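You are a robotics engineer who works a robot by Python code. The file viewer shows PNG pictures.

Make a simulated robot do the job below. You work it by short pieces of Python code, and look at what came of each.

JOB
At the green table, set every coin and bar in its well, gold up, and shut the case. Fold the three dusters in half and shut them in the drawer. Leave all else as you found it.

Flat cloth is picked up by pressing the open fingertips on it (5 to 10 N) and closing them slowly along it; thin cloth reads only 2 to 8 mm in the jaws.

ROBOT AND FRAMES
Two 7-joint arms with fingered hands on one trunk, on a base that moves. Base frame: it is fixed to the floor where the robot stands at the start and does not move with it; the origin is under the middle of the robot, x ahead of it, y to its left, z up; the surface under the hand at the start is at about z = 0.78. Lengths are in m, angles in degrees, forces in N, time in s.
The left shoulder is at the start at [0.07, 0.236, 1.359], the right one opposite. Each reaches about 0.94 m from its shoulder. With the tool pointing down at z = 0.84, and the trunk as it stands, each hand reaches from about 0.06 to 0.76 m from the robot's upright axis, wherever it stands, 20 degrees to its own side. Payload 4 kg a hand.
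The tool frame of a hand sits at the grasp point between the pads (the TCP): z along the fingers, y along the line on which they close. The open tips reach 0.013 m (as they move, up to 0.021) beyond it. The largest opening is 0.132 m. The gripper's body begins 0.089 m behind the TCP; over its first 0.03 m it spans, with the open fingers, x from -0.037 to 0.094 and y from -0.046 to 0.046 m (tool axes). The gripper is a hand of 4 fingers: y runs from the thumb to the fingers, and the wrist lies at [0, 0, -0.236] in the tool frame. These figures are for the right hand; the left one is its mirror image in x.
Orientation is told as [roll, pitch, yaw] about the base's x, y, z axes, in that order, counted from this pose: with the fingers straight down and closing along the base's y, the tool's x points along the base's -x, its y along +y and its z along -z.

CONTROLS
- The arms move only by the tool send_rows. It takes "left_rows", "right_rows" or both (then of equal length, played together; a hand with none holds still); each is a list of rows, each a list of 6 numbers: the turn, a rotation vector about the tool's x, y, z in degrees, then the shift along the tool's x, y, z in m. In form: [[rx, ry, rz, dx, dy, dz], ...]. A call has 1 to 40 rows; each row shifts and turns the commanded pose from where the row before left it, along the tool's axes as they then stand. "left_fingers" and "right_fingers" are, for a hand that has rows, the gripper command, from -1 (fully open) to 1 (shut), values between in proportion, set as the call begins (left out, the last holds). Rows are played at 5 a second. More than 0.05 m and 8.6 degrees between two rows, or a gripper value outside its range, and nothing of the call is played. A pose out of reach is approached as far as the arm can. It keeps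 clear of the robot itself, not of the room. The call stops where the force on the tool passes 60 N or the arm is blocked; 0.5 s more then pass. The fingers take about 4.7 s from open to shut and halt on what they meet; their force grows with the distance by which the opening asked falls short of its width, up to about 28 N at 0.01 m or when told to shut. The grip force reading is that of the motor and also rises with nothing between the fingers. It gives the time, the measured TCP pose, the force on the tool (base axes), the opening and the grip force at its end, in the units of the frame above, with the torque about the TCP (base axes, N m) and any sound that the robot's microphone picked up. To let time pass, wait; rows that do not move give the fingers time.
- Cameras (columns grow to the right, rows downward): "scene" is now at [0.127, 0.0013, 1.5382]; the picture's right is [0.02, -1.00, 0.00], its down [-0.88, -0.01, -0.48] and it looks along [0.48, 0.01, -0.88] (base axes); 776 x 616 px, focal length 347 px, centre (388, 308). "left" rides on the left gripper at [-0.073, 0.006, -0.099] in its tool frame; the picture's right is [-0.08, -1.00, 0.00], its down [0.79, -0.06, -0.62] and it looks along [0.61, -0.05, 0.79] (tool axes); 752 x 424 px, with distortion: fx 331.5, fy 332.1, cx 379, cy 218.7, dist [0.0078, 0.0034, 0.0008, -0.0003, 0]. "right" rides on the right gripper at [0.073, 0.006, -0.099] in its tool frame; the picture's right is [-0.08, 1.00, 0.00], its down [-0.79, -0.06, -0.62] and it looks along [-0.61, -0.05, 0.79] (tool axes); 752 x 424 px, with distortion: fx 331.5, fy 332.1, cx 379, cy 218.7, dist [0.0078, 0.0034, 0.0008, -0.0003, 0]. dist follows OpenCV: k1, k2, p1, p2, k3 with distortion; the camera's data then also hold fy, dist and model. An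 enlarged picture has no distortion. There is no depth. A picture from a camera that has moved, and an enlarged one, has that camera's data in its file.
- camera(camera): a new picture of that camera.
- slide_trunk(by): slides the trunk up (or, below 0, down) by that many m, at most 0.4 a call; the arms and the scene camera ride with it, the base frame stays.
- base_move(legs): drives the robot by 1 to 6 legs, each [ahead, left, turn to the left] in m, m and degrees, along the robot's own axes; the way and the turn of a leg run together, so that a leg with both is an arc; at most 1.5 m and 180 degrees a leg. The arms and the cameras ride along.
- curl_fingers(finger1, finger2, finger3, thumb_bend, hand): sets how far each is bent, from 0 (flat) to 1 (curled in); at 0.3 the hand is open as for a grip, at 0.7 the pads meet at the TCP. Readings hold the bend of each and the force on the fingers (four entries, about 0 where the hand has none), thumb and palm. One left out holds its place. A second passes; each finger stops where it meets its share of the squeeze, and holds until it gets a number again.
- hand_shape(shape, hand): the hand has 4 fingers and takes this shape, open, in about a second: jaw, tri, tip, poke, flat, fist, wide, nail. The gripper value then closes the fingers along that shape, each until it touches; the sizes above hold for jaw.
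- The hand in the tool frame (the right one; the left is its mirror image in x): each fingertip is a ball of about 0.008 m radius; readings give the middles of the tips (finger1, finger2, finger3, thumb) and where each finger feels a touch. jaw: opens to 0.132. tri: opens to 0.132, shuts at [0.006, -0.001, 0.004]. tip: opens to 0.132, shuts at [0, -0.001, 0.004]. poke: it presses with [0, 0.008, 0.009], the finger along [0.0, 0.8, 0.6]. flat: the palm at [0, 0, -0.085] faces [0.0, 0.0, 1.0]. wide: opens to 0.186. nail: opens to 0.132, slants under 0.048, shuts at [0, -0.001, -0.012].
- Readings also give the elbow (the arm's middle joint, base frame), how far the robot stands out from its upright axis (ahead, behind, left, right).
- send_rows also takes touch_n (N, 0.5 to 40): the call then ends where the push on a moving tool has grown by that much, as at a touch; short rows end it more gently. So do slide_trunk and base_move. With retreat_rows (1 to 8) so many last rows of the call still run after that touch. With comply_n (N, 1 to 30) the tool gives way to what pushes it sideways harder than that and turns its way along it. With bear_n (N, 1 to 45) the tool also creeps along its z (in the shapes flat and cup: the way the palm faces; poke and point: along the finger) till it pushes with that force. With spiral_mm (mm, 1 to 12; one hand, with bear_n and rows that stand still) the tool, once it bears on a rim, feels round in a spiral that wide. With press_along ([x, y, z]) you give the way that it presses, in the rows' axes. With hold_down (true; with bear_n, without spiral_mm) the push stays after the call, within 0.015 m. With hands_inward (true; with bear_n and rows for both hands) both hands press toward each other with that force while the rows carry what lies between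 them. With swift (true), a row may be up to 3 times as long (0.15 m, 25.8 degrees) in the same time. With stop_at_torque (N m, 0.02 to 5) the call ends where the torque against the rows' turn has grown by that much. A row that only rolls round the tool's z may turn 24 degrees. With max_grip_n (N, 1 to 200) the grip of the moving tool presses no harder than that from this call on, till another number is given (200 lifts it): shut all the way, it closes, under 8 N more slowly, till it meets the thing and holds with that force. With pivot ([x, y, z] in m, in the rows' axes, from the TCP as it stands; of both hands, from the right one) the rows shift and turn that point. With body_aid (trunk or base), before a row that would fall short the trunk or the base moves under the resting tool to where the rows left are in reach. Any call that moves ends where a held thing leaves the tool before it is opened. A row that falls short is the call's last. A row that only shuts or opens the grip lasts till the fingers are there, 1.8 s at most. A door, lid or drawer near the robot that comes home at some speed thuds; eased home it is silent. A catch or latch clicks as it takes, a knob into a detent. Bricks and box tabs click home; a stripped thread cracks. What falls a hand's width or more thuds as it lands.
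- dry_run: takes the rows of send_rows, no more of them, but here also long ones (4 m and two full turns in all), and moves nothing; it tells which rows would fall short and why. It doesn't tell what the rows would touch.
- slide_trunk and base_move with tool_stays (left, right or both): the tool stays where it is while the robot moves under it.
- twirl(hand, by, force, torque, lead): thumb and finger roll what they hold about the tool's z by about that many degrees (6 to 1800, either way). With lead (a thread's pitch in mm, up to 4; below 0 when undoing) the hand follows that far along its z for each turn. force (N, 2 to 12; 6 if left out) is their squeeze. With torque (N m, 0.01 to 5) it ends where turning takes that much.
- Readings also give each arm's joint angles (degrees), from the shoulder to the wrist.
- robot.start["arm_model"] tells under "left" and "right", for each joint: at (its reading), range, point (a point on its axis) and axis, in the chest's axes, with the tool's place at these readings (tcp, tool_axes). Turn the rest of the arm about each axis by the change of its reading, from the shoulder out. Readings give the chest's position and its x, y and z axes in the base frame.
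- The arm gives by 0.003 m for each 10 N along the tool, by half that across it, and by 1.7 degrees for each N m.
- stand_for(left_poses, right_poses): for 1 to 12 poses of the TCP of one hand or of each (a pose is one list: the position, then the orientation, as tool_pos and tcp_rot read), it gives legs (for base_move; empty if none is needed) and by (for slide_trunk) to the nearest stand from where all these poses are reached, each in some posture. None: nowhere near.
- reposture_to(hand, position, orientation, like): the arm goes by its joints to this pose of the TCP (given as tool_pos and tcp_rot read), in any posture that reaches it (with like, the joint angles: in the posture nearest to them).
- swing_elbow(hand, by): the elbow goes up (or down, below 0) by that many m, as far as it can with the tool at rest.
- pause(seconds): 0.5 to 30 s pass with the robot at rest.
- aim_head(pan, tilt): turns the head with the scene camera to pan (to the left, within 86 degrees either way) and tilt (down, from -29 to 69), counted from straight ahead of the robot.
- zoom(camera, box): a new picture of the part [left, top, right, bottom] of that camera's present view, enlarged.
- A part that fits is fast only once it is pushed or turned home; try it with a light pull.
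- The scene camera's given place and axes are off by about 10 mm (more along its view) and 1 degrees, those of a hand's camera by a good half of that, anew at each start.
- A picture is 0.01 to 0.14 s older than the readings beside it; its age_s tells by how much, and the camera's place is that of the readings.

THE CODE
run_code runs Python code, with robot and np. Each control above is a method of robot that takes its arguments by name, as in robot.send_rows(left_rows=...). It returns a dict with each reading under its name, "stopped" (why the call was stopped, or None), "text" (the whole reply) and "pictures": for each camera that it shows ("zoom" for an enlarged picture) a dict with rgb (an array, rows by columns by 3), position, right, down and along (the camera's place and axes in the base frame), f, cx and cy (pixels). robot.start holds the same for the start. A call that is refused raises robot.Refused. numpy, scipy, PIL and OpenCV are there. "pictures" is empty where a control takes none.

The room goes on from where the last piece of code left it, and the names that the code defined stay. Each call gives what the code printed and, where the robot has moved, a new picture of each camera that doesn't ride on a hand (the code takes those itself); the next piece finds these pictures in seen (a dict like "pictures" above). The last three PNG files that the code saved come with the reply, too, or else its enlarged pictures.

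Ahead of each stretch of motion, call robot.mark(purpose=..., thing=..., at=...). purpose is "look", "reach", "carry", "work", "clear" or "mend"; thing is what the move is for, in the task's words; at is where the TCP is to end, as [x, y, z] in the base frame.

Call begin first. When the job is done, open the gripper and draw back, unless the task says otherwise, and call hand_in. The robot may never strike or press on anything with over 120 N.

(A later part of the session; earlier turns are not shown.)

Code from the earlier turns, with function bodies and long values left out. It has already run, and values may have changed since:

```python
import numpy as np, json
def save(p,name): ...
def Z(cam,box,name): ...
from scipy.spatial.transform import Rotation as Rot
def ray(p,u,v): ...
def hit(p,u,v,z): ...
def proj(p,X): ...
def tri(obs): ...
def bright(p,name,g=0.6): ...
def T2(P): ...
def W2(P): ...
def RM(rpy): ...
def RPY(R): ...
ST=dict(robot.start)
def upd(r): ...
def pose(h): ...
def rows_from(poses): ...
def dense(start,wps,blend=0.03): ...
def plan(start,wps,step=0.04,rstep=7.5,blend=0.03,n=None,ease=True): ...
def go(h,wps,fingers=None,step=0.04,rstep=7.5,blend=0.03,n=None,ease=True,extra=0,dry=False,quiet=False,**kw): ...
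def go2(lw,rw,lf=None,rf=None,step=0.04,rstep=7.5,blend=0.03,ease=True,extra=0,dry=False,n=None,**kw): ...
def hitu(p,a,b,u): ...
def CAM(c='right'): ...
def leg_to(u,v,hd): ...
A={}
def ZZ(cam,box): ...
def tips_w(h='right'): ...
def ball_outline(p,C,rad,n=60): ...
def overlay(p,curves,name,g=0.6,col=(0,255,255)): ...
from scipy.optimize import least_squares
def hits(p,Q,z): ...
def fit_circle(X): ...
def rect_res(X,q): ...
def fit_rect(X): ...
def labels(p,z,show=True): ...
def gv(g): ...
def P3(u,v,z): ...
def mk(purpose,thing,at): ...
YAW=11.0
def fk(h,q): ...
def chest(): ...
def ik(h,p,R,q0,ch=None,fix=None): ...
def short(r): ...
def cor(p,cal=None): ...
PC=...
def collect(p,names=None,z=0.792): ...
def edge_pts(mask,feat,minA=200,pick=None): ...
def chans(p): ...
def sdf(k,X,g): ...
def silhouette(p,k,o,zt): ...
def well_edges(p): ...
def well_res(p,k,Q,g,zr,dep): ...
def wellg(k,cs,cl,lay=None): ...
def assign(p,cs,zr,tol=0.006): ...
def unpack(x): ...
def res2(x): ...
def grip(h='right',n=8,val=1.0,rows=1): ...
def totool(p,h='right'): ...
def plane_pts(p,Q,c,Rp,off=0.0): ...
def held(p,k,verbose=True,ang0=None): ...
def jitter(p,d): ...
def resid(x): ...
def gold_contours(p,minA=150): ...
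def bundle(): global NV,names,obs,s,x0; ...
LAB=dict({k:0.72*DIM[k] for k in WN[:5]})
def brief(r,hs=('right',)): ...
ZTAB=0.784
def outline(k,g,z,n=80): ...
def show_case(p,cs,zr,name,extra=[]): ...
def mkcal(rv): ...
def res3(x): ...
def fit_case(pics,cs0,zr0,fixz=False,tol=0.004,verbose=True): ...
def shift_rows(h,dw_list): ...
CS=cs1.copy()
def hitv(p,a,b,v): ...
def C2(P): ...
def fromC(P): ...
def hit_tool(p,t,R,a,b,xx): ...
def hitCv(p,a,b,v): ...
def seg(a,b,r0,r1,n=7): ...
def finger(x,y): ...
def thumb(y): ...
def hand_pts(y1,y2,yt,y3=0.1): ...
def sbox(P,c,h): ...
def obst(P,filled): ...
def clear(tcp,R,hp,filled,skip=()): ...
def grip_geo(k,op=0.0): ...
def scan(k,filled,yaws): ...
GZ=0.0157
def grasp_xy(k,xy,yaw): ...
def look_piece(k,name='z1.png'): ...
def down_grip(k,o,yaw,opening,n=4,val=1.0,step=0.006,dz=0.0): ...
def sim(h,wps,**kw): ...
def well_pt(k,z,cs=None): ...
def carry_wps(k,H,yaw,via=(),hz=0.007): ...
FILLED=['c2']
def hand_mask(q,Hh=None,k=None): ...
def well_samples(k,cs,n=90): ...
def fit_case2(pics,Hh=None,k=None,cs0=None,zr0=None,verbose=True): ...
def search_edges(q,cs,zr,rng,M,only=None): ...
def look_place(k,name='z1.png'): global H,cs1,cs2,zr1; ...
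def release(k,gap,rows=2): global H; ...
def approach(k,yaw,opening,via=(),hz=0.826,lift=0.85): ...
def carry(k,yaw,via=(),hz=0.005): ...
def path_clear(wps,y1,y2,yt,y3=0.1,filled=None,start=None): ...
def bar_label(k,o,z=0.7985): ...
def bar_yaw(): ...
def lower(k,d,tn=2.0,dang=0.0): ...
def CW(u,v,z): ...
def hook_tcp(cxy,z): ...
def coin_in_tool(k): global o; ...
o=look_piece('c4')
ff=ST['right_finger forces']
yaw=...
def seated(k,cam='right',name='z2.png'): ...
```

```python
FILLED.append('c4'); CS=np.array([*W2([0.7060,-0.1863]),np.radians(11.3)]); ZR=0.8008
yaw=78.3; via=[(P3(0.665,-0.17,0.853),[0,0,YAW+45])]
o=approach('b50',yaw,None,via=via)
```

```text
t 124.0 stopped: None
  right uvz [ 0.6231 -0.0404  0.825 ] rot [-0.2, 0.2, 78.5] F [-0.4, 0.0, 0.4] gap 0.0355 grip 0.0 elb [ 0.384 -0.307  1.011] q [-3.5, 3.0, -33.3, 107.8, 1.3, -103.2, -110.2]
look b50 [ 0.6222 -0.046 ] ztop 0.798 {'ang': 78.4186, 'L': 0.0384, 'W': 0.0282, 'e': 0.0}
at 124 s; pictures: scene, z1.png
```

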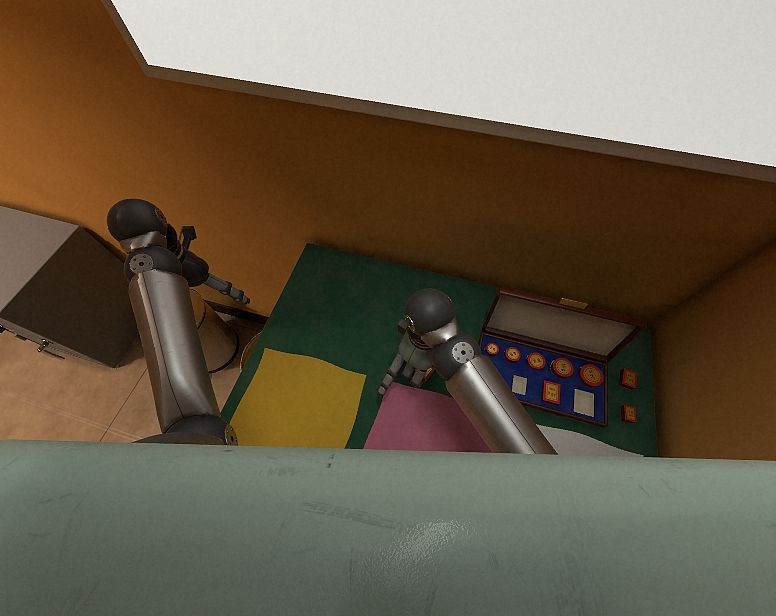

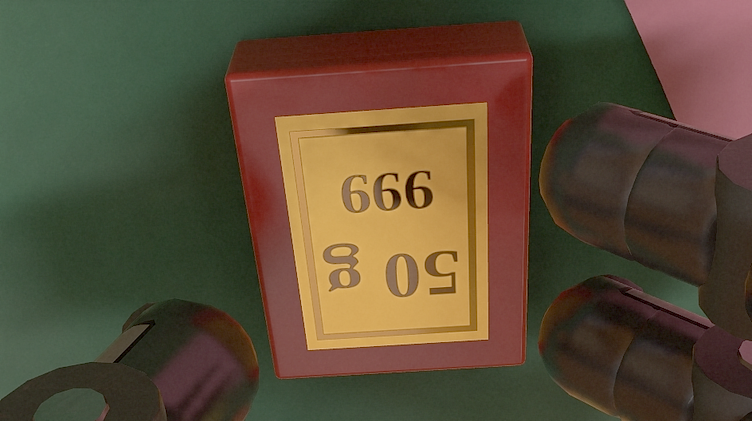

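```python
bar_label('b50',o)
H=down_grip('b50',o,yaw,0.051,n=5,val=gv(0.040-0.0055),step=0.004,dz=0.0)
print('bar - hand yaw',H['ang']-ST['right_tcp_rot'][2]); ff=ST['right_finger forces']
if min(ff[0]+ff[1],ff[4])>1.5:
    yaw=bar_yaw(); print(yaw,sim('right',carry_wps('b50',H,yaw)[0])); d=carry('b50',yaw)
```

```text
b50 (np.float64(0.03822115627516841), np.float64(0.028083319345965956))
t 125.9 stopped: None
  right uvz [ 0.6239 -0.0405  0.7999] rot [0.2, -0.2, 78.4] F [-0.2, 0.0, 0.3] gap 0.0495 grip 0.0 elb [ 0.379 -0.307  1.011] q [-4.3, 2.7, -32.4, 104.3, 1.0, -99.0, -110.8]
t 127.2 stopped: None
  right uvz [ 0.6238 -0.0406  0.7999] rot [0.2, -0.2, 78.4] F [-0.2, -0.3, 0.8] gap 0.037 grip 5.1 elb [ 0.379 -0.307  1.011] q [-4.3, 2.7, -32.4, 104.3, 1.0, -99.0, -110.8]
  ff [2.1, 2.2, 0.1, 0.1, 4.4, 0.0] [[0.0234, 0.0265, 0.0045], [0.0006, 0.0269, 0.0046], [-0.0228, 0.0917, -0.0043], [0.0009, -0.0277, 0.0029]]
[[0.0229, 0.0189, 0.0041], [-0.0002, 0.0197, 0.005], None, [0.0003, -0.0203, 0.0029]]
held b50 top-tcp uvz [-0.0015 -0.0052 -0.0018] bot uvz [ 0.6226 -0.0458  0.7841] normal uv deg [-1.1  0. ] ang 79.9 res 1e-05 0.00113
bar - hand yaw 1.4658822903333402
9.78411770966666 (array([ -18.,   -1.,   20.,  118.,   26., -102., -119.]), array([ 0.304, -0.334,  1.02 ]), 'min v', np.float64(-0.362))
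t 128.7 stopped: stopped in row 6 (right hand): the held thing left the tool; the commanded pose is now the measured one
  right uvz [ 0.6276 -0.1441  0.8486] rot [0.4, -0.4, 58.1] F [-0.2, 0.1, 0.4] gap 0.0345 grip 0.0 elb [ 0.341 -0.354  1.016] q [-12.9, 7.6, -21.4, 121.0, 9.6, -106.0, -108.7]
  !! stopped in row 6 (right hand): the held thing left the tool; the commanded pose is now the measured one
[0.1, 0.0, 0.1, 0.1, 0.0, 0.0]
at 129 s; pictures: scene, z1.png
```

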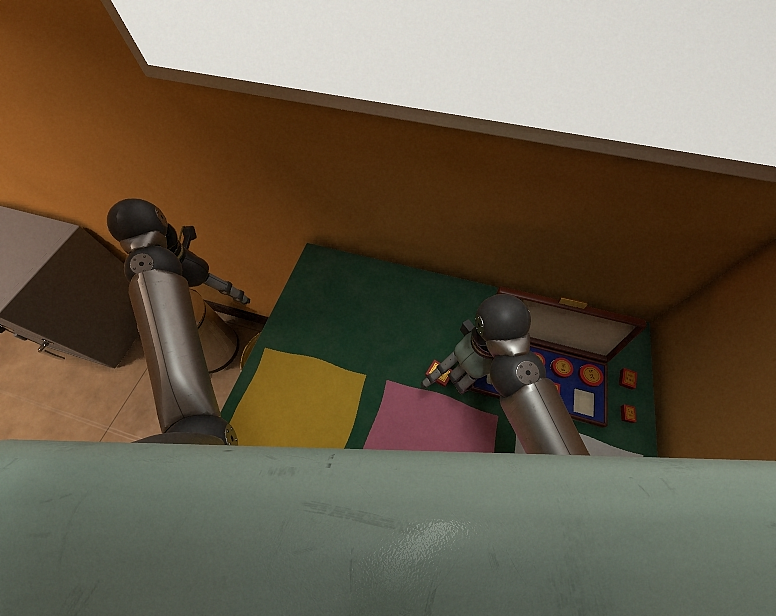

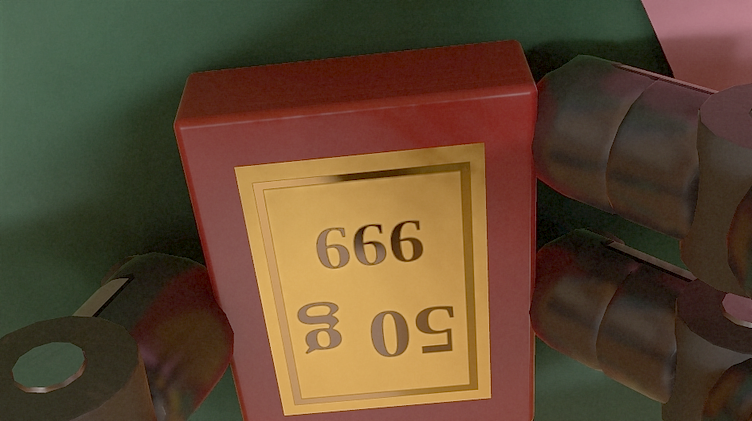

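```python
R14=CAM(); bright(R14,'z2.png',0.6); labels(cor(R14),0.7985)
p=ZZ('scene',[390,330,510,425]); bright(p,'z1.png',0.7); labels(p,0.7985);
```

```text
{'kind': 'c', 'xy': array([0.6361, 0.0412]), 'd': np.float64(0.0202), 'e': np.float64(0.0009)} uv [ 0.6323 -0.081 ]
   {'kind': 'c', 'xy': array([ 0.7426, -0.0465]), 'd': np.float64(0.0223), 'e': np.float64(0.0001)} uv [ 0.7201 -0.1874]
   {'kind': 'r', 'xy': array([0.6182, 0.0204]), 'ang': np.float64(-62.9388), 'L': np.float64(0.0138), 'W': np.float64(0.003), 'e': np.float64(0.0001)} uv [ 0.6108 -0.0979]
   {'kind': 'c', 'xy': array([ 0.7523, -0.0953]), 'd': np.float64(0.0263), 'e': np.float64(0.0001)} uv [ 0.7203 -0.2371]
   {'kind': 'c', 'xy': array([ 0.7619, -0.1511]), 'd': np.float64(0.0303), 'e': np.float64(0.0)} uv [ 0.7191 -0.2937]
   {'kind': 'r', 'xy': array([0.6437, 0.0046]), 'ang': np.float64(-5.9774), 'L': np.float64(0.0282), 'W': np.float64(0.0146), 'e': np.float64(0.0)} uv [ 0.6328 -0.1183]
at 129 s; pictures: z2.png, z1.png
```

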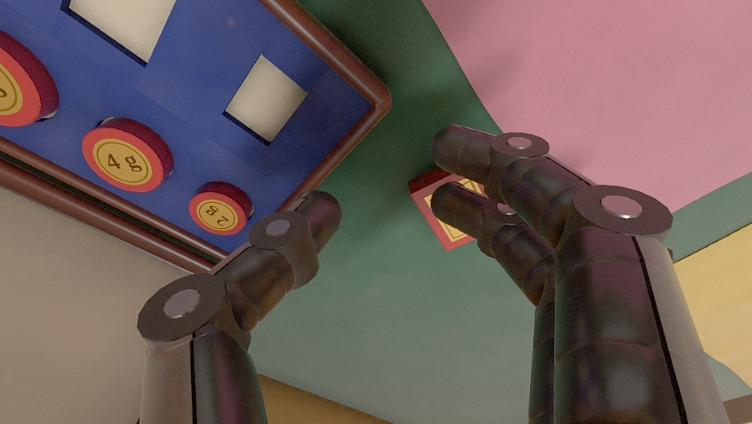

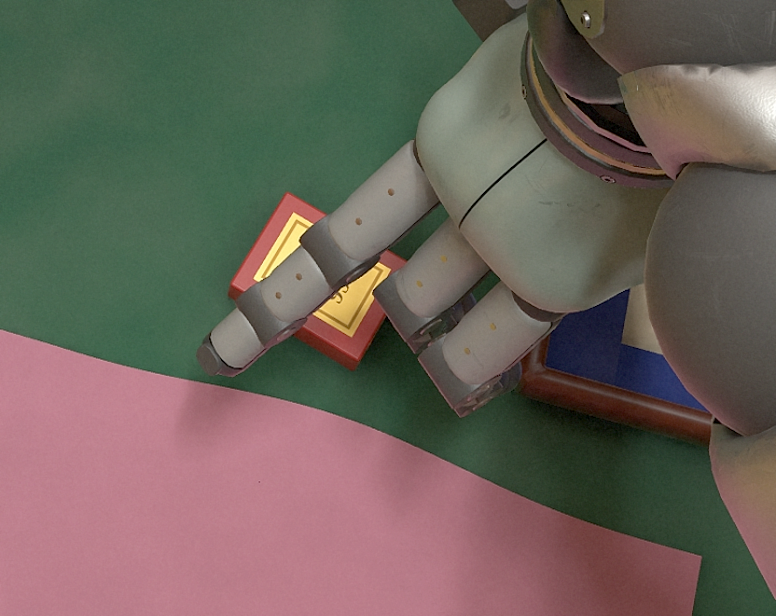

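```python
PC['b50']=(0.627,-0.086); yaw=84.0; g=grasp_xy('b50',W2(PC['b50']),yaw)
mk('mend','50 g bar',[*g,ZTAB+0.0146])
r=go('right',[(np.array([*g,0.845]),[0,0,yaw]),(np.array([*g,0.826]),[0,0,yaw])],step=0.025,fingers=gv(0.051))
o=look_piece('b50')
```

```text
t 130.3 stopped: None
  right uvz [ 0.6281 -0.0797  0.8259] rot [0.1, -0.1, 84.2] F [-0.1, -0.3, 0.5] gap 0.0505 grip 0.0 elb [ 0.363 -0.321  1.011] q [-7.6, 3.8, -27.0, 111.9, 0.2, -103.2, -121.1]
look b50 [ 0.6252 -0.088 ] ztop 0.798 {'ang': 84.9322, 'L': 0.0383, 'W': 0.0281, 'e': 0.0}
at 130 s; pictures: scene, z1.png
```

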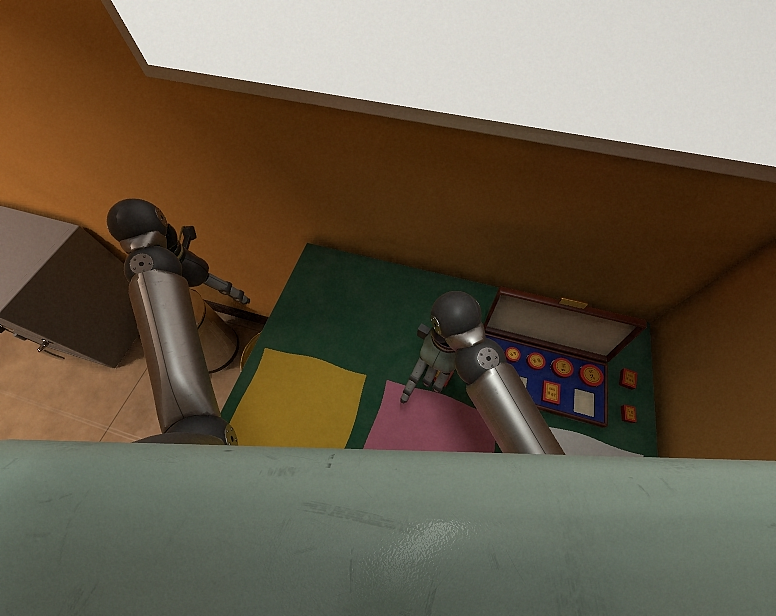

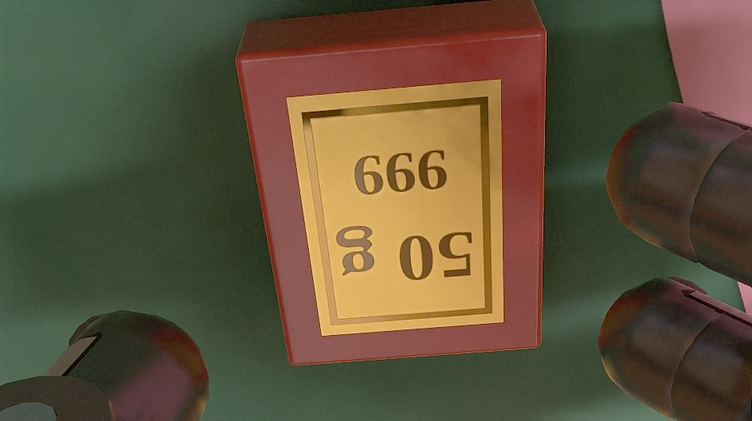

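```python
yaw=84.9; Rg=RM([0,0,yaw])@Rot.from_euler('x',-1.0,degrees=True).as_matrix()
g=np.array(o['xy'])-(Rg@np.array([0.0045,0,0]))[:2]
r=go('right',[(np.array([*g,0.814]),Rg),(np.array([*g,0.801]),Rg)],step=0.008,blend=0.004)
r=upd(robot.send_rows(right_rows=shift_rows('right',[[0,0,-0.0008]]*7),touch_n=1.5)); brief(r); print(r['right_finger forces'])
r=grip(n=8,val=gv(0.040-0.007)); print(r.get('right_touch'))
p=ZZ('right',[260,105,510,246]); bright(p,'z1.png'); H=held(p,'b50')
```

```text
t 131.7 stopped: None
  right uvz [ 0.6272 -0.0834  0.8005] rot [0.9, 0.0, 84.7] F [-0.4, -0.1, 0.4] gap 0.0505 grip 0.0 elb [ 0.356 -0.32   1.011] q [-8.7, 3.2, -25.4, 108.5, -0.4, -99.6, -122.7]
t 133.4 stopped: stopped in row 6 (right hand): the force on the tool changed by as much as was asked; the commanded pose now lies on the row's line, as far along as the tool got
  right uvz [ 0.6272 -0.0839  0.7984] rot [0.8, 0.0, 84.6] F [-0.2, -0.2, 1.0] gap 0.0505 grip 0.1 elb [ 0.356 -0.321  1.011] q [-8.8, 3.3, -25.4, 108.2, -0.5, -99.2, -122.6]
  !! stopped in row 6 (right hand): the force on the tool changed by as much as was asked; the commanded pose now lies on the row's line, as far along as the tool got
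[0.1, 0.0, 0.1, 0.0, 0.5, 0.0]
t 134.9 stopped: None
  right uvz [ 0.6274 -0.084   0.7983] rot [0.8, 0.0, 84.7] F [-0.1, -0.3, 1.6] gap 0.037 grip 8.4 elb [ 0.356 -0.321  1.011] q [-8.8, 3.4, -25.4, 108.2, -0.5, -99.1, -122.5]
  ff [2.7, 3.4, 0.0, 0.0, 7.6, 0.0] [[0.0228, 0.0242, 0.005], [-0.0003, 0.025, 0.0046], [-0.0232, 0.0927, -0.0056], [0.0, -0.0287, 0.0029]]
[[0.0232, 0.0179, 0.0053], [-0.0001, 0.0189, 0.0039], None, [-0.0002, -0.0237, 0.0049]]
held b50 top-tcp uvz [ 0.0004 -0.0041 -0.0002] bot uvz [ 0.6279 -0.0881  0.7841] normal uv deg [-0.4 -0.1] ang 87.4 res 1e-05 0.00144
at 135 s; pictures: scene, z1.png
```

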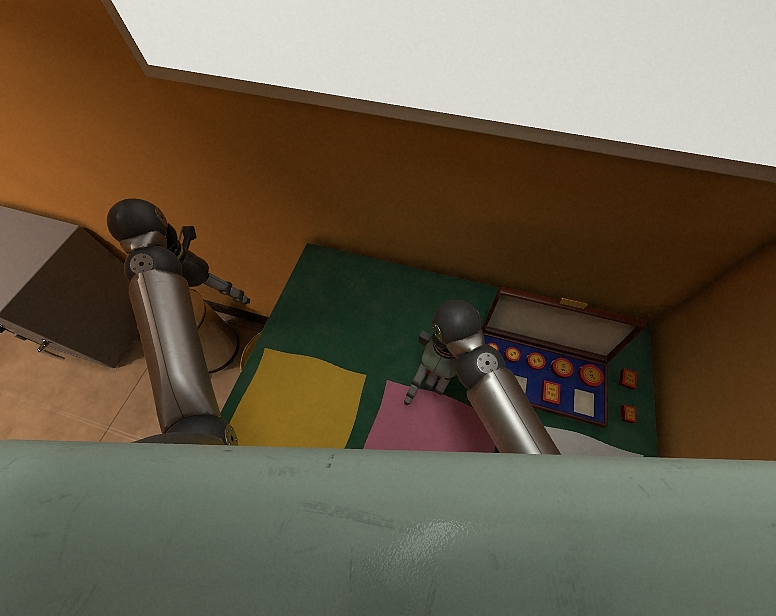

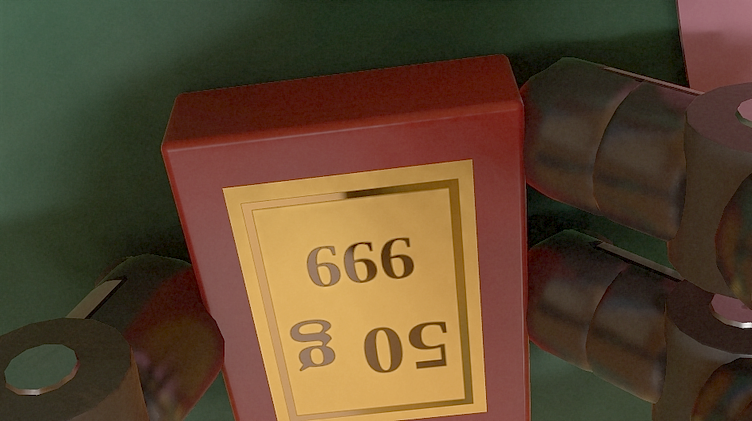

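```python
yaw=bar_yaw(); wps,end=carry_wps('b50',H,yaw,hz=0.005); wps[0][0][2]=0.842; wps[1][0][2]=0.842
mk('carry','50 g bar',end); print(short(go('right',wps,dry=True)))
r=go('right',wps,step=0.02,rstep=5,blend=0.02,extra=1); print(r['right_finger forces'],r.get('right_touch'))
if not r['stopped']: d=look_place('b50')
```

```text
every row is in reach
t 139.7 stopped: None
  right uvz [ 0.6489 -0.3901  0.8202] rot [-0.4, 0.0, 8.4] F [-0.4, -0.3, -0.1] gap 0.0367 grip 8.8 elb [ 0.299 -0.33   1.021] q [-18.5, -1.6, 20.5, 118.6, 23.8, -101.5, -115.8]
[2.9, 3.8, 0.1, 0.1, 6.6, 0.1] [[0.0227, 0.0184, 0.0052], [-0.0002, 0.0188, 0.0049], None, [0.0004, -0.0215, 0.0039]]
held b50 top-tcp uvz [-0.0043 -0.001   0.0005] bot uvz [ 0.6445 -0.3915  0.8067] normal uv deg [0.2 1.5] ang 11.3 res 1e-05 0.00886
case [[('b50', 32)], [('b50', 32)]] [ 0.7052 -0.1859] 11.39 0.8021 res 2e-05
to well (all) [ 0.0002  0.0006 -0.0046]
to well (own edge, n=32) [ 0.0002  0.0005 -0.0046] dang 0.13
at 140 s; pictures: scene, z1.png, z2.png
```

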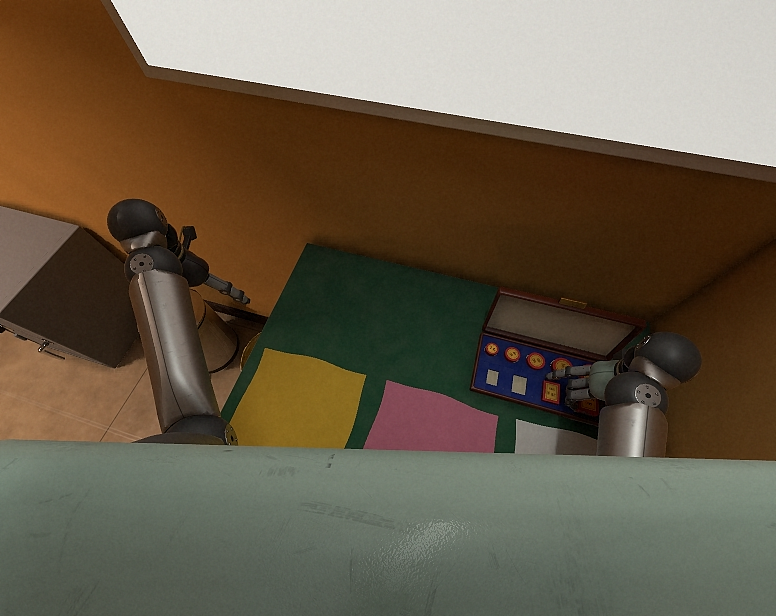

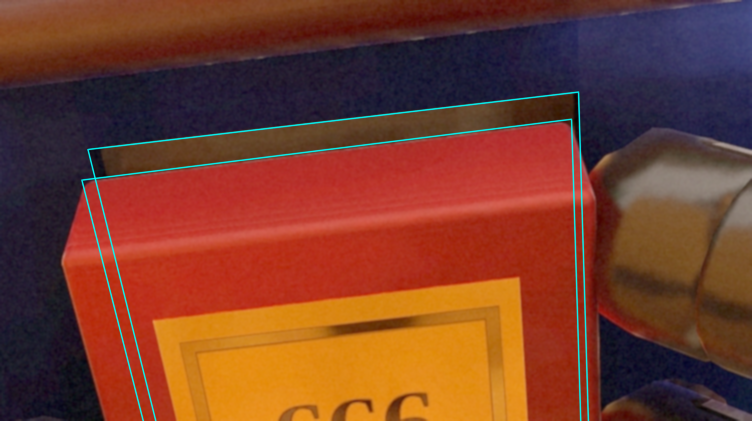

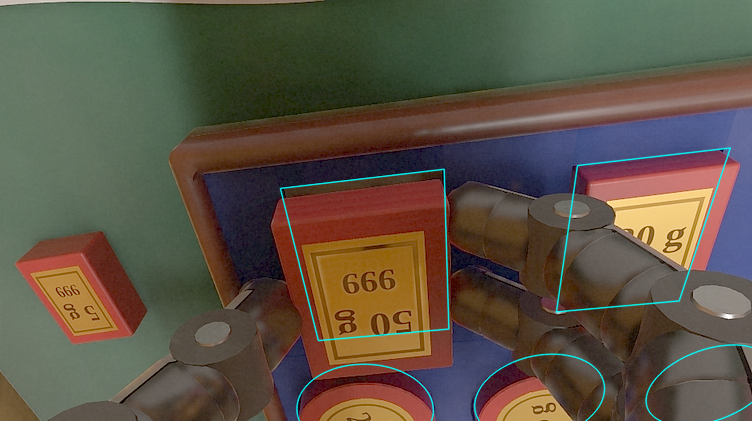

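```python
d=lower('b50',W2([0.0002,0.0006,0]),tn=2.0)
```

```text
t 142.0 stopped: stopped in row 9 (right hand): the force on the tool changed by as much as was asked; the commanded pose now lies on the row's line, as far along as the tool got
  right uvz [ 0.649  -0.3888  0.8153] rot [0.1, 0.2, 8.4] F [-0.1, -0.1, -0.3] gap 0.037 grip 8.2 elb [ 0.301 -0.325  1.02 ] q [-18.1, -2.4, 21.1, 117.7, 23.7, -101.0, -116.6]
  !! stopped in row 9 (right hand): the force on the tool changed by as much as was asked; the commanded pose now lies on the row's line, as far along as the tool got
[2.9, 4.0, 0.1, 0.1, 6.8, 0.0] [[0.0227, 0.0175, 0.0043], [-0.0003, 0.019, 0.0055], None, [0.0003, -0.0214, 0.0031]]
held b50 top-tcp uvz [-0.0044 -0.001   0.0003] bot uvz [ 0.6448 -0.3901  0.8016] normal uv deg [-0.3  1.2] ang 11.2 res 3e-05 0.00985
case [[], []] [ 0.706  -0.1863] 11.3 0.8008 res 0.0
to well (all) [ 0.0004 -0.0011 -0.0008]
to well (own edge, n=0) [ 0.0004 -0.0011 -0.0008] dang 0.06
at 142 s; pictures: scene, z1.png, z2.png
```

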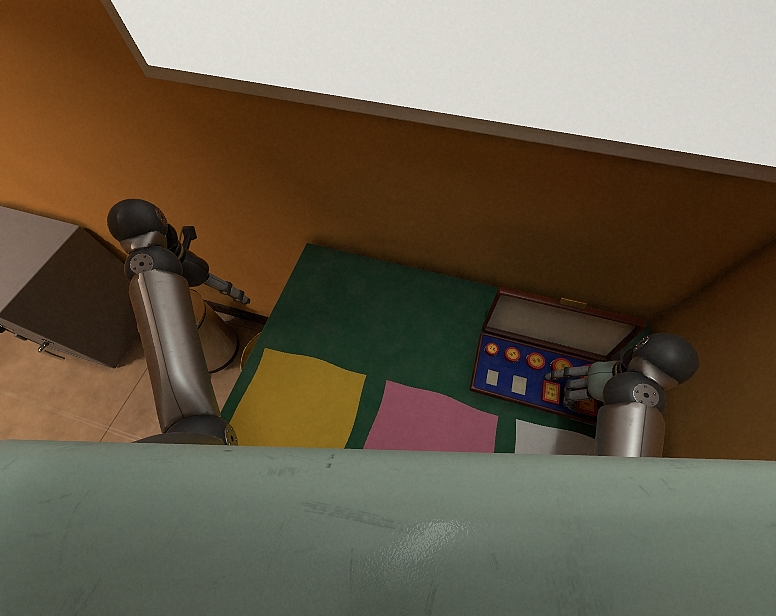

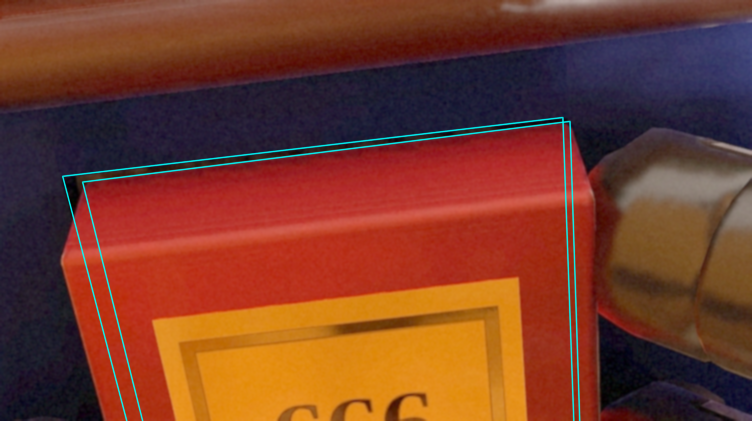

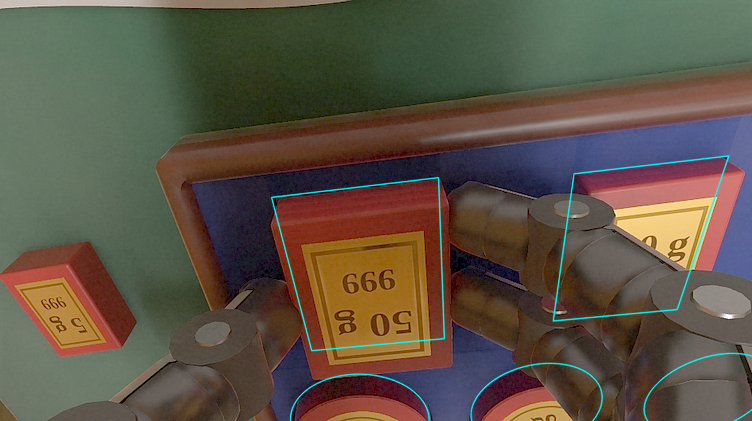

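```python
r=upd(robot.send_rows(right_rows=shift_rows('right',[W2([0.0,-0.0011,0.0002]),[0,0,-0.0004]]))); brief(r)
d=look_place('b50')
```

```text
t 143.4 stopped: None
  right uvz [ 0.6486 -0.3898  0.8151] rot [0.1, 0.2, 8.4] F [-0.6, -0.1, 2.0] gap 0.037 grip 8.2 elb [ 0.301 -0.324  1.02 ] q [-18.0, -2.5, 21.4, 117.6, 23.6, -100.9, -116.8]
held b50 top-tcp uvz [-0.004  -0.001   0.0003] bot uvz [ 0.6448 -0.3911  0.8014] normal uv deg [-0.4  1.1] ang 11.2 res 2e-05 0.01041
case [[], []] [ 0.706  -0.1863] 11.3 0.8008 res 0.0
to well (all) [ 0.0004 -0.0001 -0.0006]
to well (own edge, n=0) [ 0.0004 -0.0001 -0.0006] dang 0.1
at 143 s; pictures: scene, z1.png, z2.png
```

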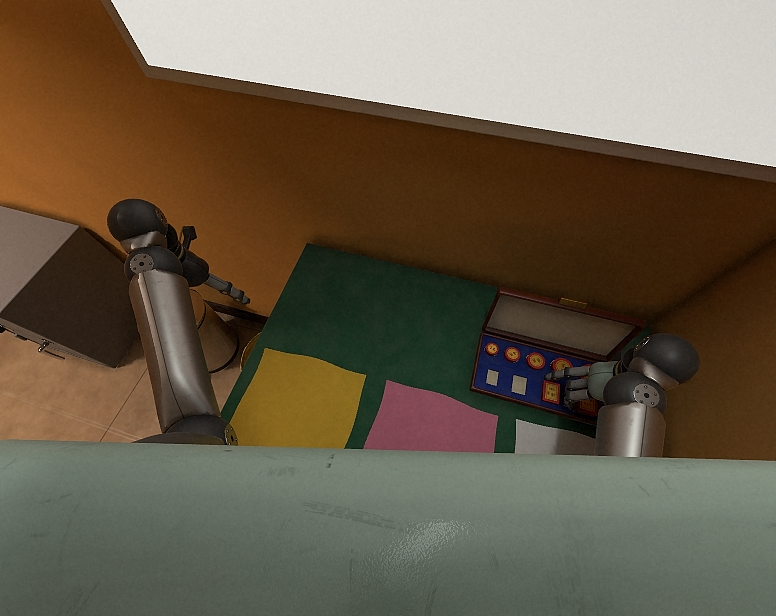

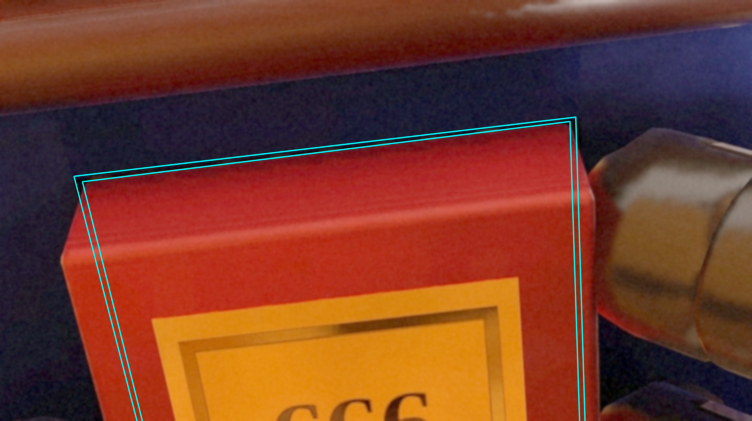

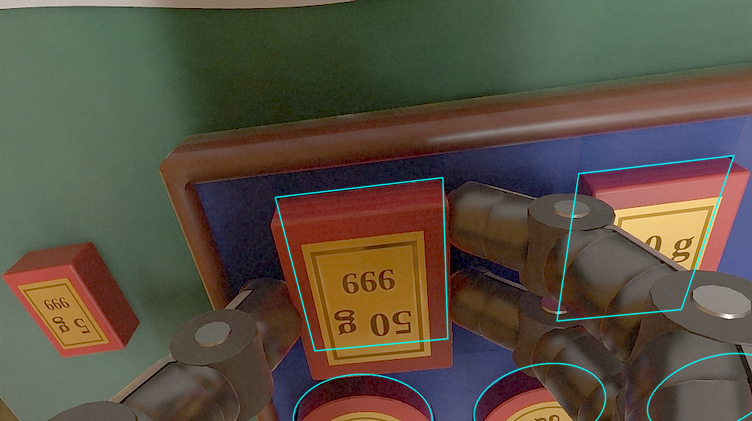

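```python
e=release('b50',0.045)
p=ZZ('right',[60,130,300,330]); bright(p,'z2.png'); labels(cor(p),0.7985);
```

```text
t 145.1 stopped: None
  right uvz [ 0.6485 -0.39    0.815 ] rot [0.1, 0.2, 8.4] F [-0.5, -0.6, 1.8] gap 0.0462 grip 0.1 elb [ 0.301 -0.324  1.02 ] q [-18.0, -2.5, 21.5, 117.6, 23.6, -100.9, -116.8]
[0.7, 0.5, 0.2, 0.0, 0.0, 0.0]
held b50 top-tcp uvz [-0.0034 -0.001  -0.0046] bot uvz [ 0.6457 -0.3912  0.7964] normal uv deg [-2.5  0.5] ang 11.5 res 3e-05 0.00018
well - piece [-0.0006 -0.      0.0044]
   {'kind': 'c', 'xy': array([ 0.7866, -0.2564]), 'd': np.float64(0.0394), 'e': np.float64(0.0)} uv [ 0.7232 -0.4017]
   {'kind': 'r', 'xy': array([ 0.7307, -0.3513]), 'ang': np.float64(14.0443), 'L': np.float64(0.0247), 'W': np.float64(0.0157), 'e': np.float64(0.0)} uv [ 0.6503 -0.4843]
   {'kind': 'c', 'xy': array([ 0.691 , -0.1177]), 'd': np.float64(0.3212), 'e': np.float64(0.0003)} uv [ 0.6559 -0.2474]
at 145 s; pictures: scene, z1.png, z2.png
```

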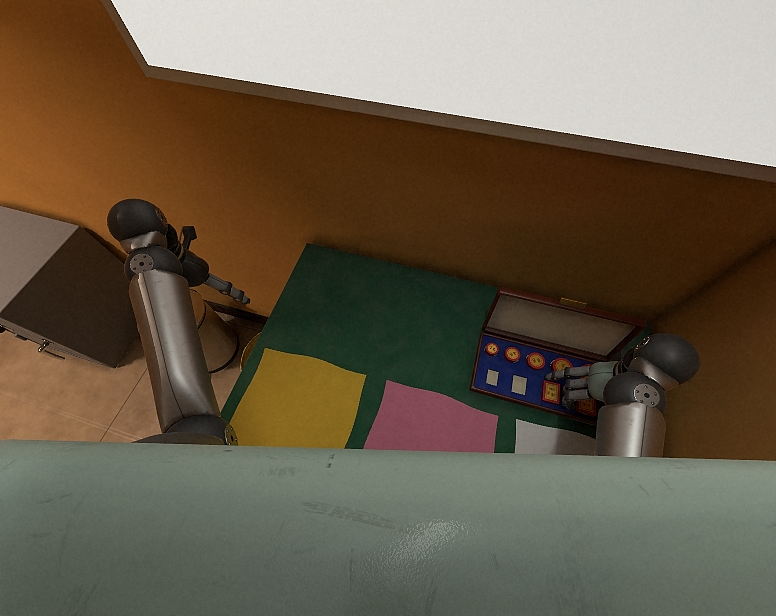

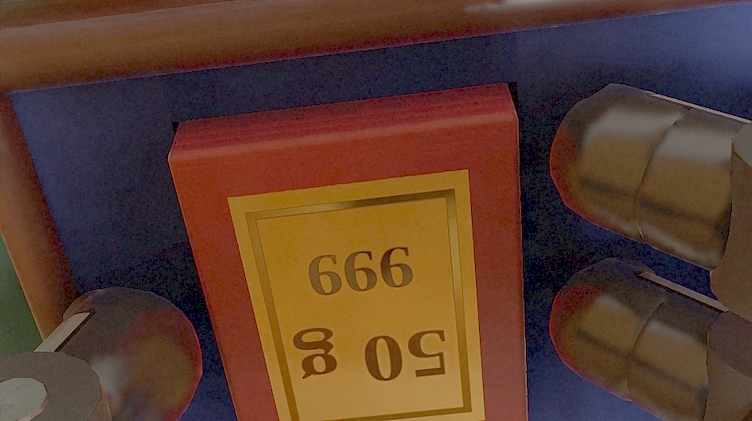

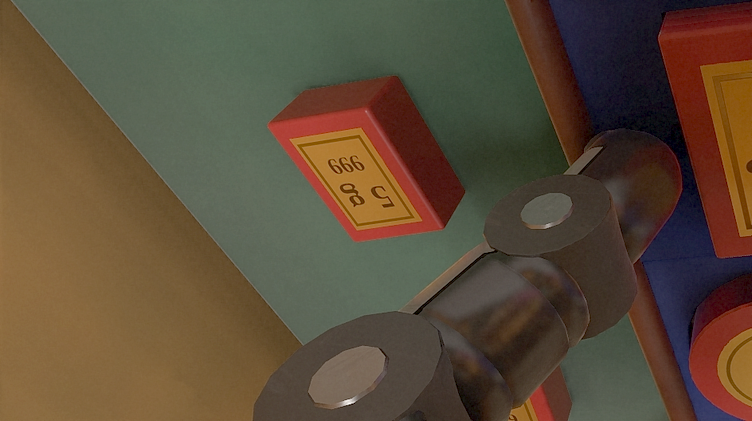

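```python
FILLED.append('b50'); p0,R=pose('right')
r=go('right',[(np.array([p0[0],p0[1],0.853]),None)],step=0.02)
R15=CAM(); bright(R15,'z3.png',0.55)
p=ZZ('right',[90,80,370,330]); bright(p,'z1.png',0.55); ls=labels(cor(p),0.7985); A['r15']=p
seated('b50')
```

```text
t 146.4 stopped: None
  right uvz [ 0.6488 -0.3896  0.8523] rot [0.0, 0.2, 8.5] F [-0.6, -0.2, 0.2] gap 0.0457 grip 0.1 elb [ 0.303 -0.34   1.021] q [-18.3, 0.1, 20.6, 123.0, 22.8, -107.2, -113.9]
   {'kind': 'c', 'xy': array([ 0.7816, -0.257 ]), 'd': np.float64(0.0378), 'e': np.float64(0.0001)} uv [ 0.7182 -0.4014]
   {'kind': 'r', 'xy': array([ 0.7302, -0.3511]), 'ang': np.float64(14.0204), 'L': np.float64(0.0246), 'W': np.float64(0.0157), 'e': np.float64(0.0)} uv [ 0.6498 -0.484 ]
   {'kind': 'r', 'xy': array([ 0.7132, -0.2605]), 'ang': np.float64(11.5961), 'L': np.float64(0.0416), 'W': np.float64(0.0305), 'e': np.float64(0.0)} uv [ 0.6504 -0.3918]
b50 top - seated top (uvz) [-0.0008  0.0002  0.0005] tilt [-0.   0.4] n 903 px [380. 156.]
at 146 s; pictures: scene, z3.png, z1.png, z2.png
```

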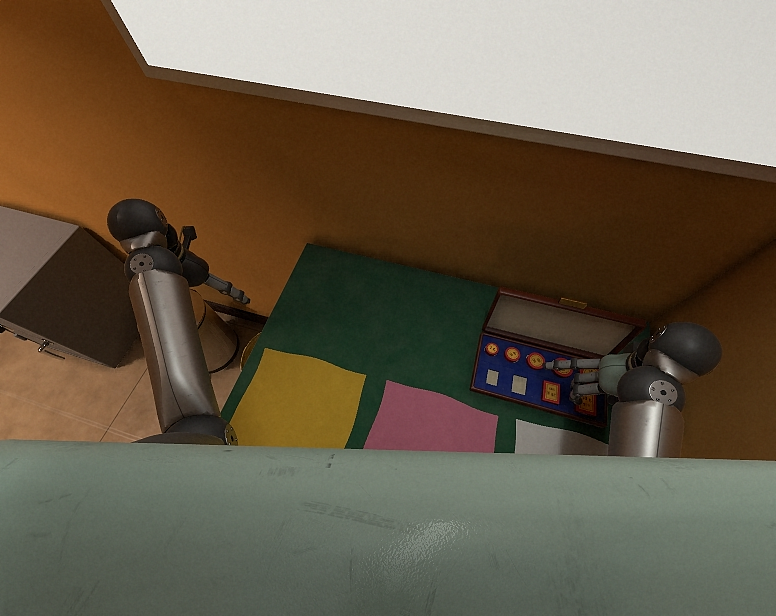

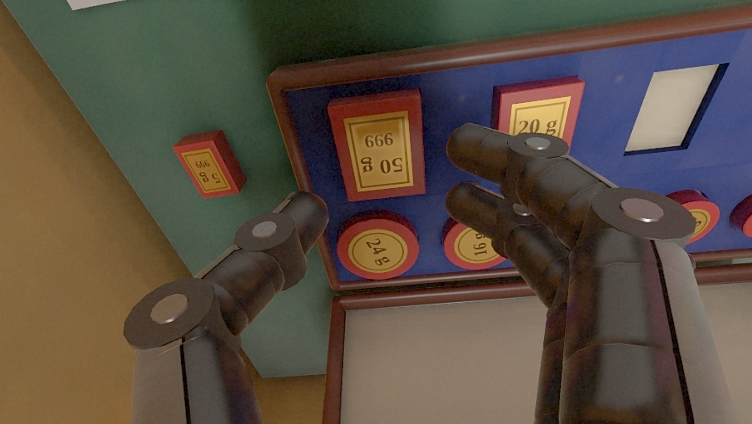

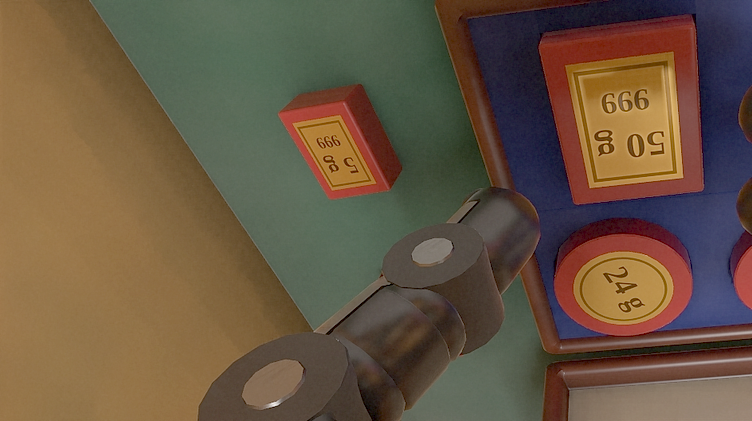

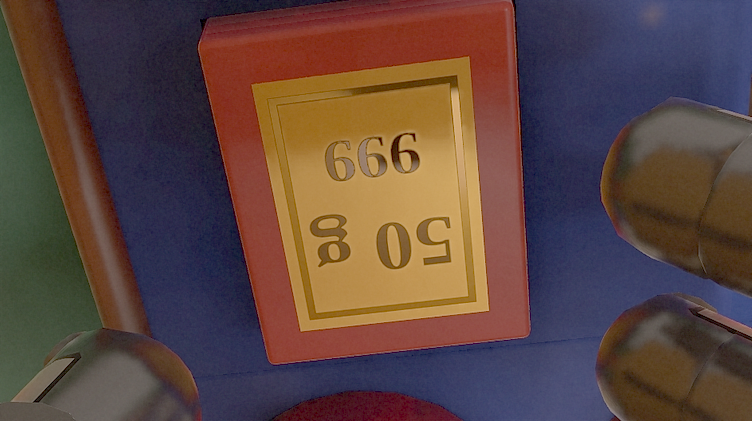

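```python
q=cor(R15); print('table edge',C2(hit(q,2,2,ZTAB)),C2(hit(q,190,270,ZTAB)),'corner',C2(hit(q,262,378,ZTAB)))
print('case right outer',C2(hit(q,268,80,0.802)),C2(hit(q,331,288,0.802)),'lid low right',C2(hit(q,333,298,0.809)),'lid edge',hitCv(q,323,420,-0.2555))
PC['b5']=(0.6498,-0.484); PC['b10']=(0.730,-0.4863)
def obst2(P):
    o=obst(P,FILLED); o['case']=sbox(P,(-0.0315,-0.1125,0.79),(0.072,0.143,0.0142)); o['wallR']=P[:,1]+0.376
    for k in ('rimL','rimR','rimB','rimF','wall'): o.pop(k)
    return o
def try_pick(k,yw,cx,cy,gap,pit=0):
    c=C2(np.array([*W2(PC[k]),ZTAB+0.0152])); R=RM([0,0,yw])@Rot.from_euler('y',pit,degrees=True).as_matrix(); y=gap/2+0.008; hp,_=hand_pts(y,y,-gap/2-0.0095,y); tcp=c-R@np.array([cx,cy,0]); P=tcp+hp[:,:3]@R.T
    d_={a:float((v-hp[:,3]).min()) for a,v in obst2(P).items()}; ks=sorted(d_,key=d_.get)[:3]; print(k,yw,cx,cy,gap,' '.join(f'{a}:{d_[a]*1000:.1f}' for a in ks))
for yw in (3,8): 
    for gap in (0.03,0.036): try_pick('b5',yw,0,0.001,gap)
for yw in (-7,0,7,14,20):
    for cx in (0,-0.005,-0.01): try_pick('b10',yw,cx,0.001,0.040)
```

```text
table edge [-0.138  -0.3554  0.784 ] [ 0.0264 -0.3554  0.784 ] corner [ 0.1872 -0.3573  0.784 ]
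case right outer [-0.0994 -0.2488  0.802 ] [ 0.0375 -0.2507  0.802 ] lid low right [ 0.0396 -0.249   0.809 ] lid edge [ 0.0757 -0.2555  0.8695]
b5 3 0 0.001 0.03 case:-1.3 wallR:15.3 c24:23.9
b5 3 0 0.001 0.036 case:-3.4 wallR:14.0 b50:22.2
b5 8 0 0.001 0.03 case:-2.8 wallR:15.8 b50:22.7
b5 8 0 0.001 0.036 case:-4.4 wallR:14.5 b50:20.6
b10 -7 0 0.001 0.04 lid:-12.5 case:-3.6 c24:8.6
b10 -7 -0.005 0.001 0.04 lid:-9.7 case:-4.0 c24:7.7
b10 -7 -0.01 0.001 0.04 lid:-5.8 case:-4.3 c24:7.5
b10 0 0 0.001 0.04 lid:-10.5 case:-1.7 wallR:10.4
b10 0 -0.005 0.001 0.04 lid:-6.4 case:-1.7 wallR:10.4
b10 0 -0.01 0.001 0.04 lid:-2.1 case:-1.7 wallR:10.4
b10 7 0 0.001 0.04 lid:-7.4 case:-3.6 wallR:10.8
b10 7 -0.005 0.001 0.04 case:-3.2 lid:-2.8 wallR:10.1
b10 7 -0.01 0.001 0.04 case:-2.7 lid:2.0 wallR:9.5
b10 14 0 0.001 0.04 case:-4.8 lid:-3.5 wallR:11.9
b10 14 -0.005 0.001 0.04 case:-4.0 lid:1.4 wallR:10.7
b10 14 -0.01 0.001 0.04 case:-3.2 lid:6.3 wallR:9.5
b10 20 0 0.001 0.04 case:-6.0 lid:-0.0 wallR:13.6
b10 20 -0.005 0.001 0.04 case:-4.3 lid:5.0 wallR:11.9
b10 20 -0.01 0.001 0.04 case:-3.3 lid:10.0 wallR:10.2
at 146 s; pictures: none, as the robot has not moved
```

```python
def obst2(P):
    o=obst(P+np.array([0,-0.0052,0]),[]); o={'lid':o['lid']}; o.update({k:v for k,v in obst(P,FILLED).items() if k in FILLED})
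    o['case']=sbox(P,(-0.03,-0.110,0.79),(0.0705,0.1405,0.0142)); o['wallR']=P[:,1]+0.376
    return o
for gap in (0.03,0.034): try_pick('b5',3,0,0.001,gap)
for yw in (-7,-3,0,4,8):
    for cx in (0,-0.003,-0.006): try_pick('b10',yw,cx,0.002,0.037)
```

```text
b5 3 0 0.001 0.03 case:2.3 wallR:15.3 c24:23.9
b5 3 0 0.001 0.034 case:1.0 wallR:14.5 c24:22.8
b10 -7 0 0.002 0.037 lid:-5.4 case:1.9 wallR:10.4
b10 -7 -0.003 0.002 0.037 lid:-5.8 case:1.6 c24:10.0
b10 -7 -0.006 0.002 0.037 lid:-5.3 case:1.3 c24:9.7
b10 -3 0 0.002 0.037 lid:-7.3 case:3.0 wallR:10.1
b10 -3 -0.003 0.002 0.037 lid:-6.2 case:2.9 wallR:10.2
b10 -3 -0.006 0.002 0.037 lid:-3.9 case:2.7 wallR:10.4
b10 0 0 0.002 0.037 lid:-7.3 case:4.0 wallR:10.0
b10 0 -0.003 0.002 0.037 lid:-4.8 case:4.0 wallR:10.0
b10 0 -0.006 0.002 0.037 lid:-2.2 case:4.0 wallR:10.0
b10 4 0 0.002 0.037 lid:-5.3 case:2.9 wallR:10.1
b10 4 -0.003 0.002 0.037 lid:-2.6 case:2.9 wallR:9.9
b10 4 -0.006 0.002 0.037 lid:0.0 case:3.0 wallR:9.7
b10 8 0 0.002 0.037 lid:-3.2 case:1.7 wallR:10.5
b10 8 -0.003 0.002 0.037 lid:-0.5 case:2.0 wallR:10.1
b10 8 -0.006 0.002 0.037 lid:2.1 case:2.3 wallR:9.7
at 146 s; pictures: none, as the robot has not moved
```

```python
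def grasp_xy(k,xy,yaw):
    cx,cy=GOFF.get(k,(0.0,0.0)); return np.array(xy)-(RM([0,0,yaw])@np.array([cx,cy,0]))[:2]
GOFF={'b5':(0.0,0.0015),'b10':(-0.011,0.003)}
yaw=14.0; g=grasp_xy('b5',W2(PC['b5']),yaw); mk('reach','5 g bar',[*g,ZTAB+GZ])
r=upd(robot.hand_shape(shape='jaw',hand='right'))
wps=[(np.array([*g,0.848]),[0,0,yaw]),(np.array([*g,0.828]),[0,0,yaw])]; print(sim('right',wps))
r=go('right',wps,step=0.007,blend=0.015,fingers=gv(0.032)); print(r['right_fingertips'])
o=look_piece('b5'); R16=CAM(); bright(R16,'z2.png',0.55); labels(cor(R16),0.7985);
```

```text
(array([ -11.,   -2.,   38.,  113.,   22., -104., -138.]), array([ 0.337, -0.325,  1.014]), 'min v', np.float64(-0.339))
t 151.6 stopped: None
  right uvz [ 0.6497 -0.4866  0.8281] rot [0.1, 0.2, 13.8] F [-0.7, -0.4, 0.3] gap 0.032 grip 0.0 elb [ 0.338 -0.321  1.014] q [-11.0, -2.8, 39.6, 113.4, 20.5, -104.1, -137.1]
[[0.0233, 0.0246, 0.0058], [0.0001, 0.0236, 0.005], [-0.0233, 0.0234, 0.005], [0.0, -0.0244, 0.0032]]
look b5 [ 0.65   -0.4839] ztop 0.798 {'ang': 14.2282, 'L': 0.0247, 'W': 0.0156, 'e': 0.0}
   {'kind': 'r', 'xy': array([ 0.8076, -0.3369]), 'ang': np.float64(4.5859), 'L': np.float64(0.0296), 'W': np.float64(0.0199), 'e': np.float64(0.0001)} uv [ 0.7285 -0.4848]
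   {'kind': 'c', 'xy': array([ 0.7692, -0.1836]), 'd': np.float64(0.0346), 'e': np.float64(0.0001)} uv [ 0.7201 -0.327 ]
   {'kind': 'r', 'xy': array([ 0.73  , -0.3512]), 'ang': np.float64(14.2533), 'L': np.float64(0.0247), 'W': np.float64(0.0157), 'e': np.float64(0.0)} uv [ 0.6496 -0.484 ]
   {'kind': 'r', 'xy': array([ 0.707 , -0.2521]), 'ang': np.float64(11.7666), 'L': np.float64(0.0314), 'W': np.float64(0.0307), 'e': np.float64(0.0)} uv [ 0.6459 -0.3823]
at 152 s; pictures: scene, z1.png, z2.png
```

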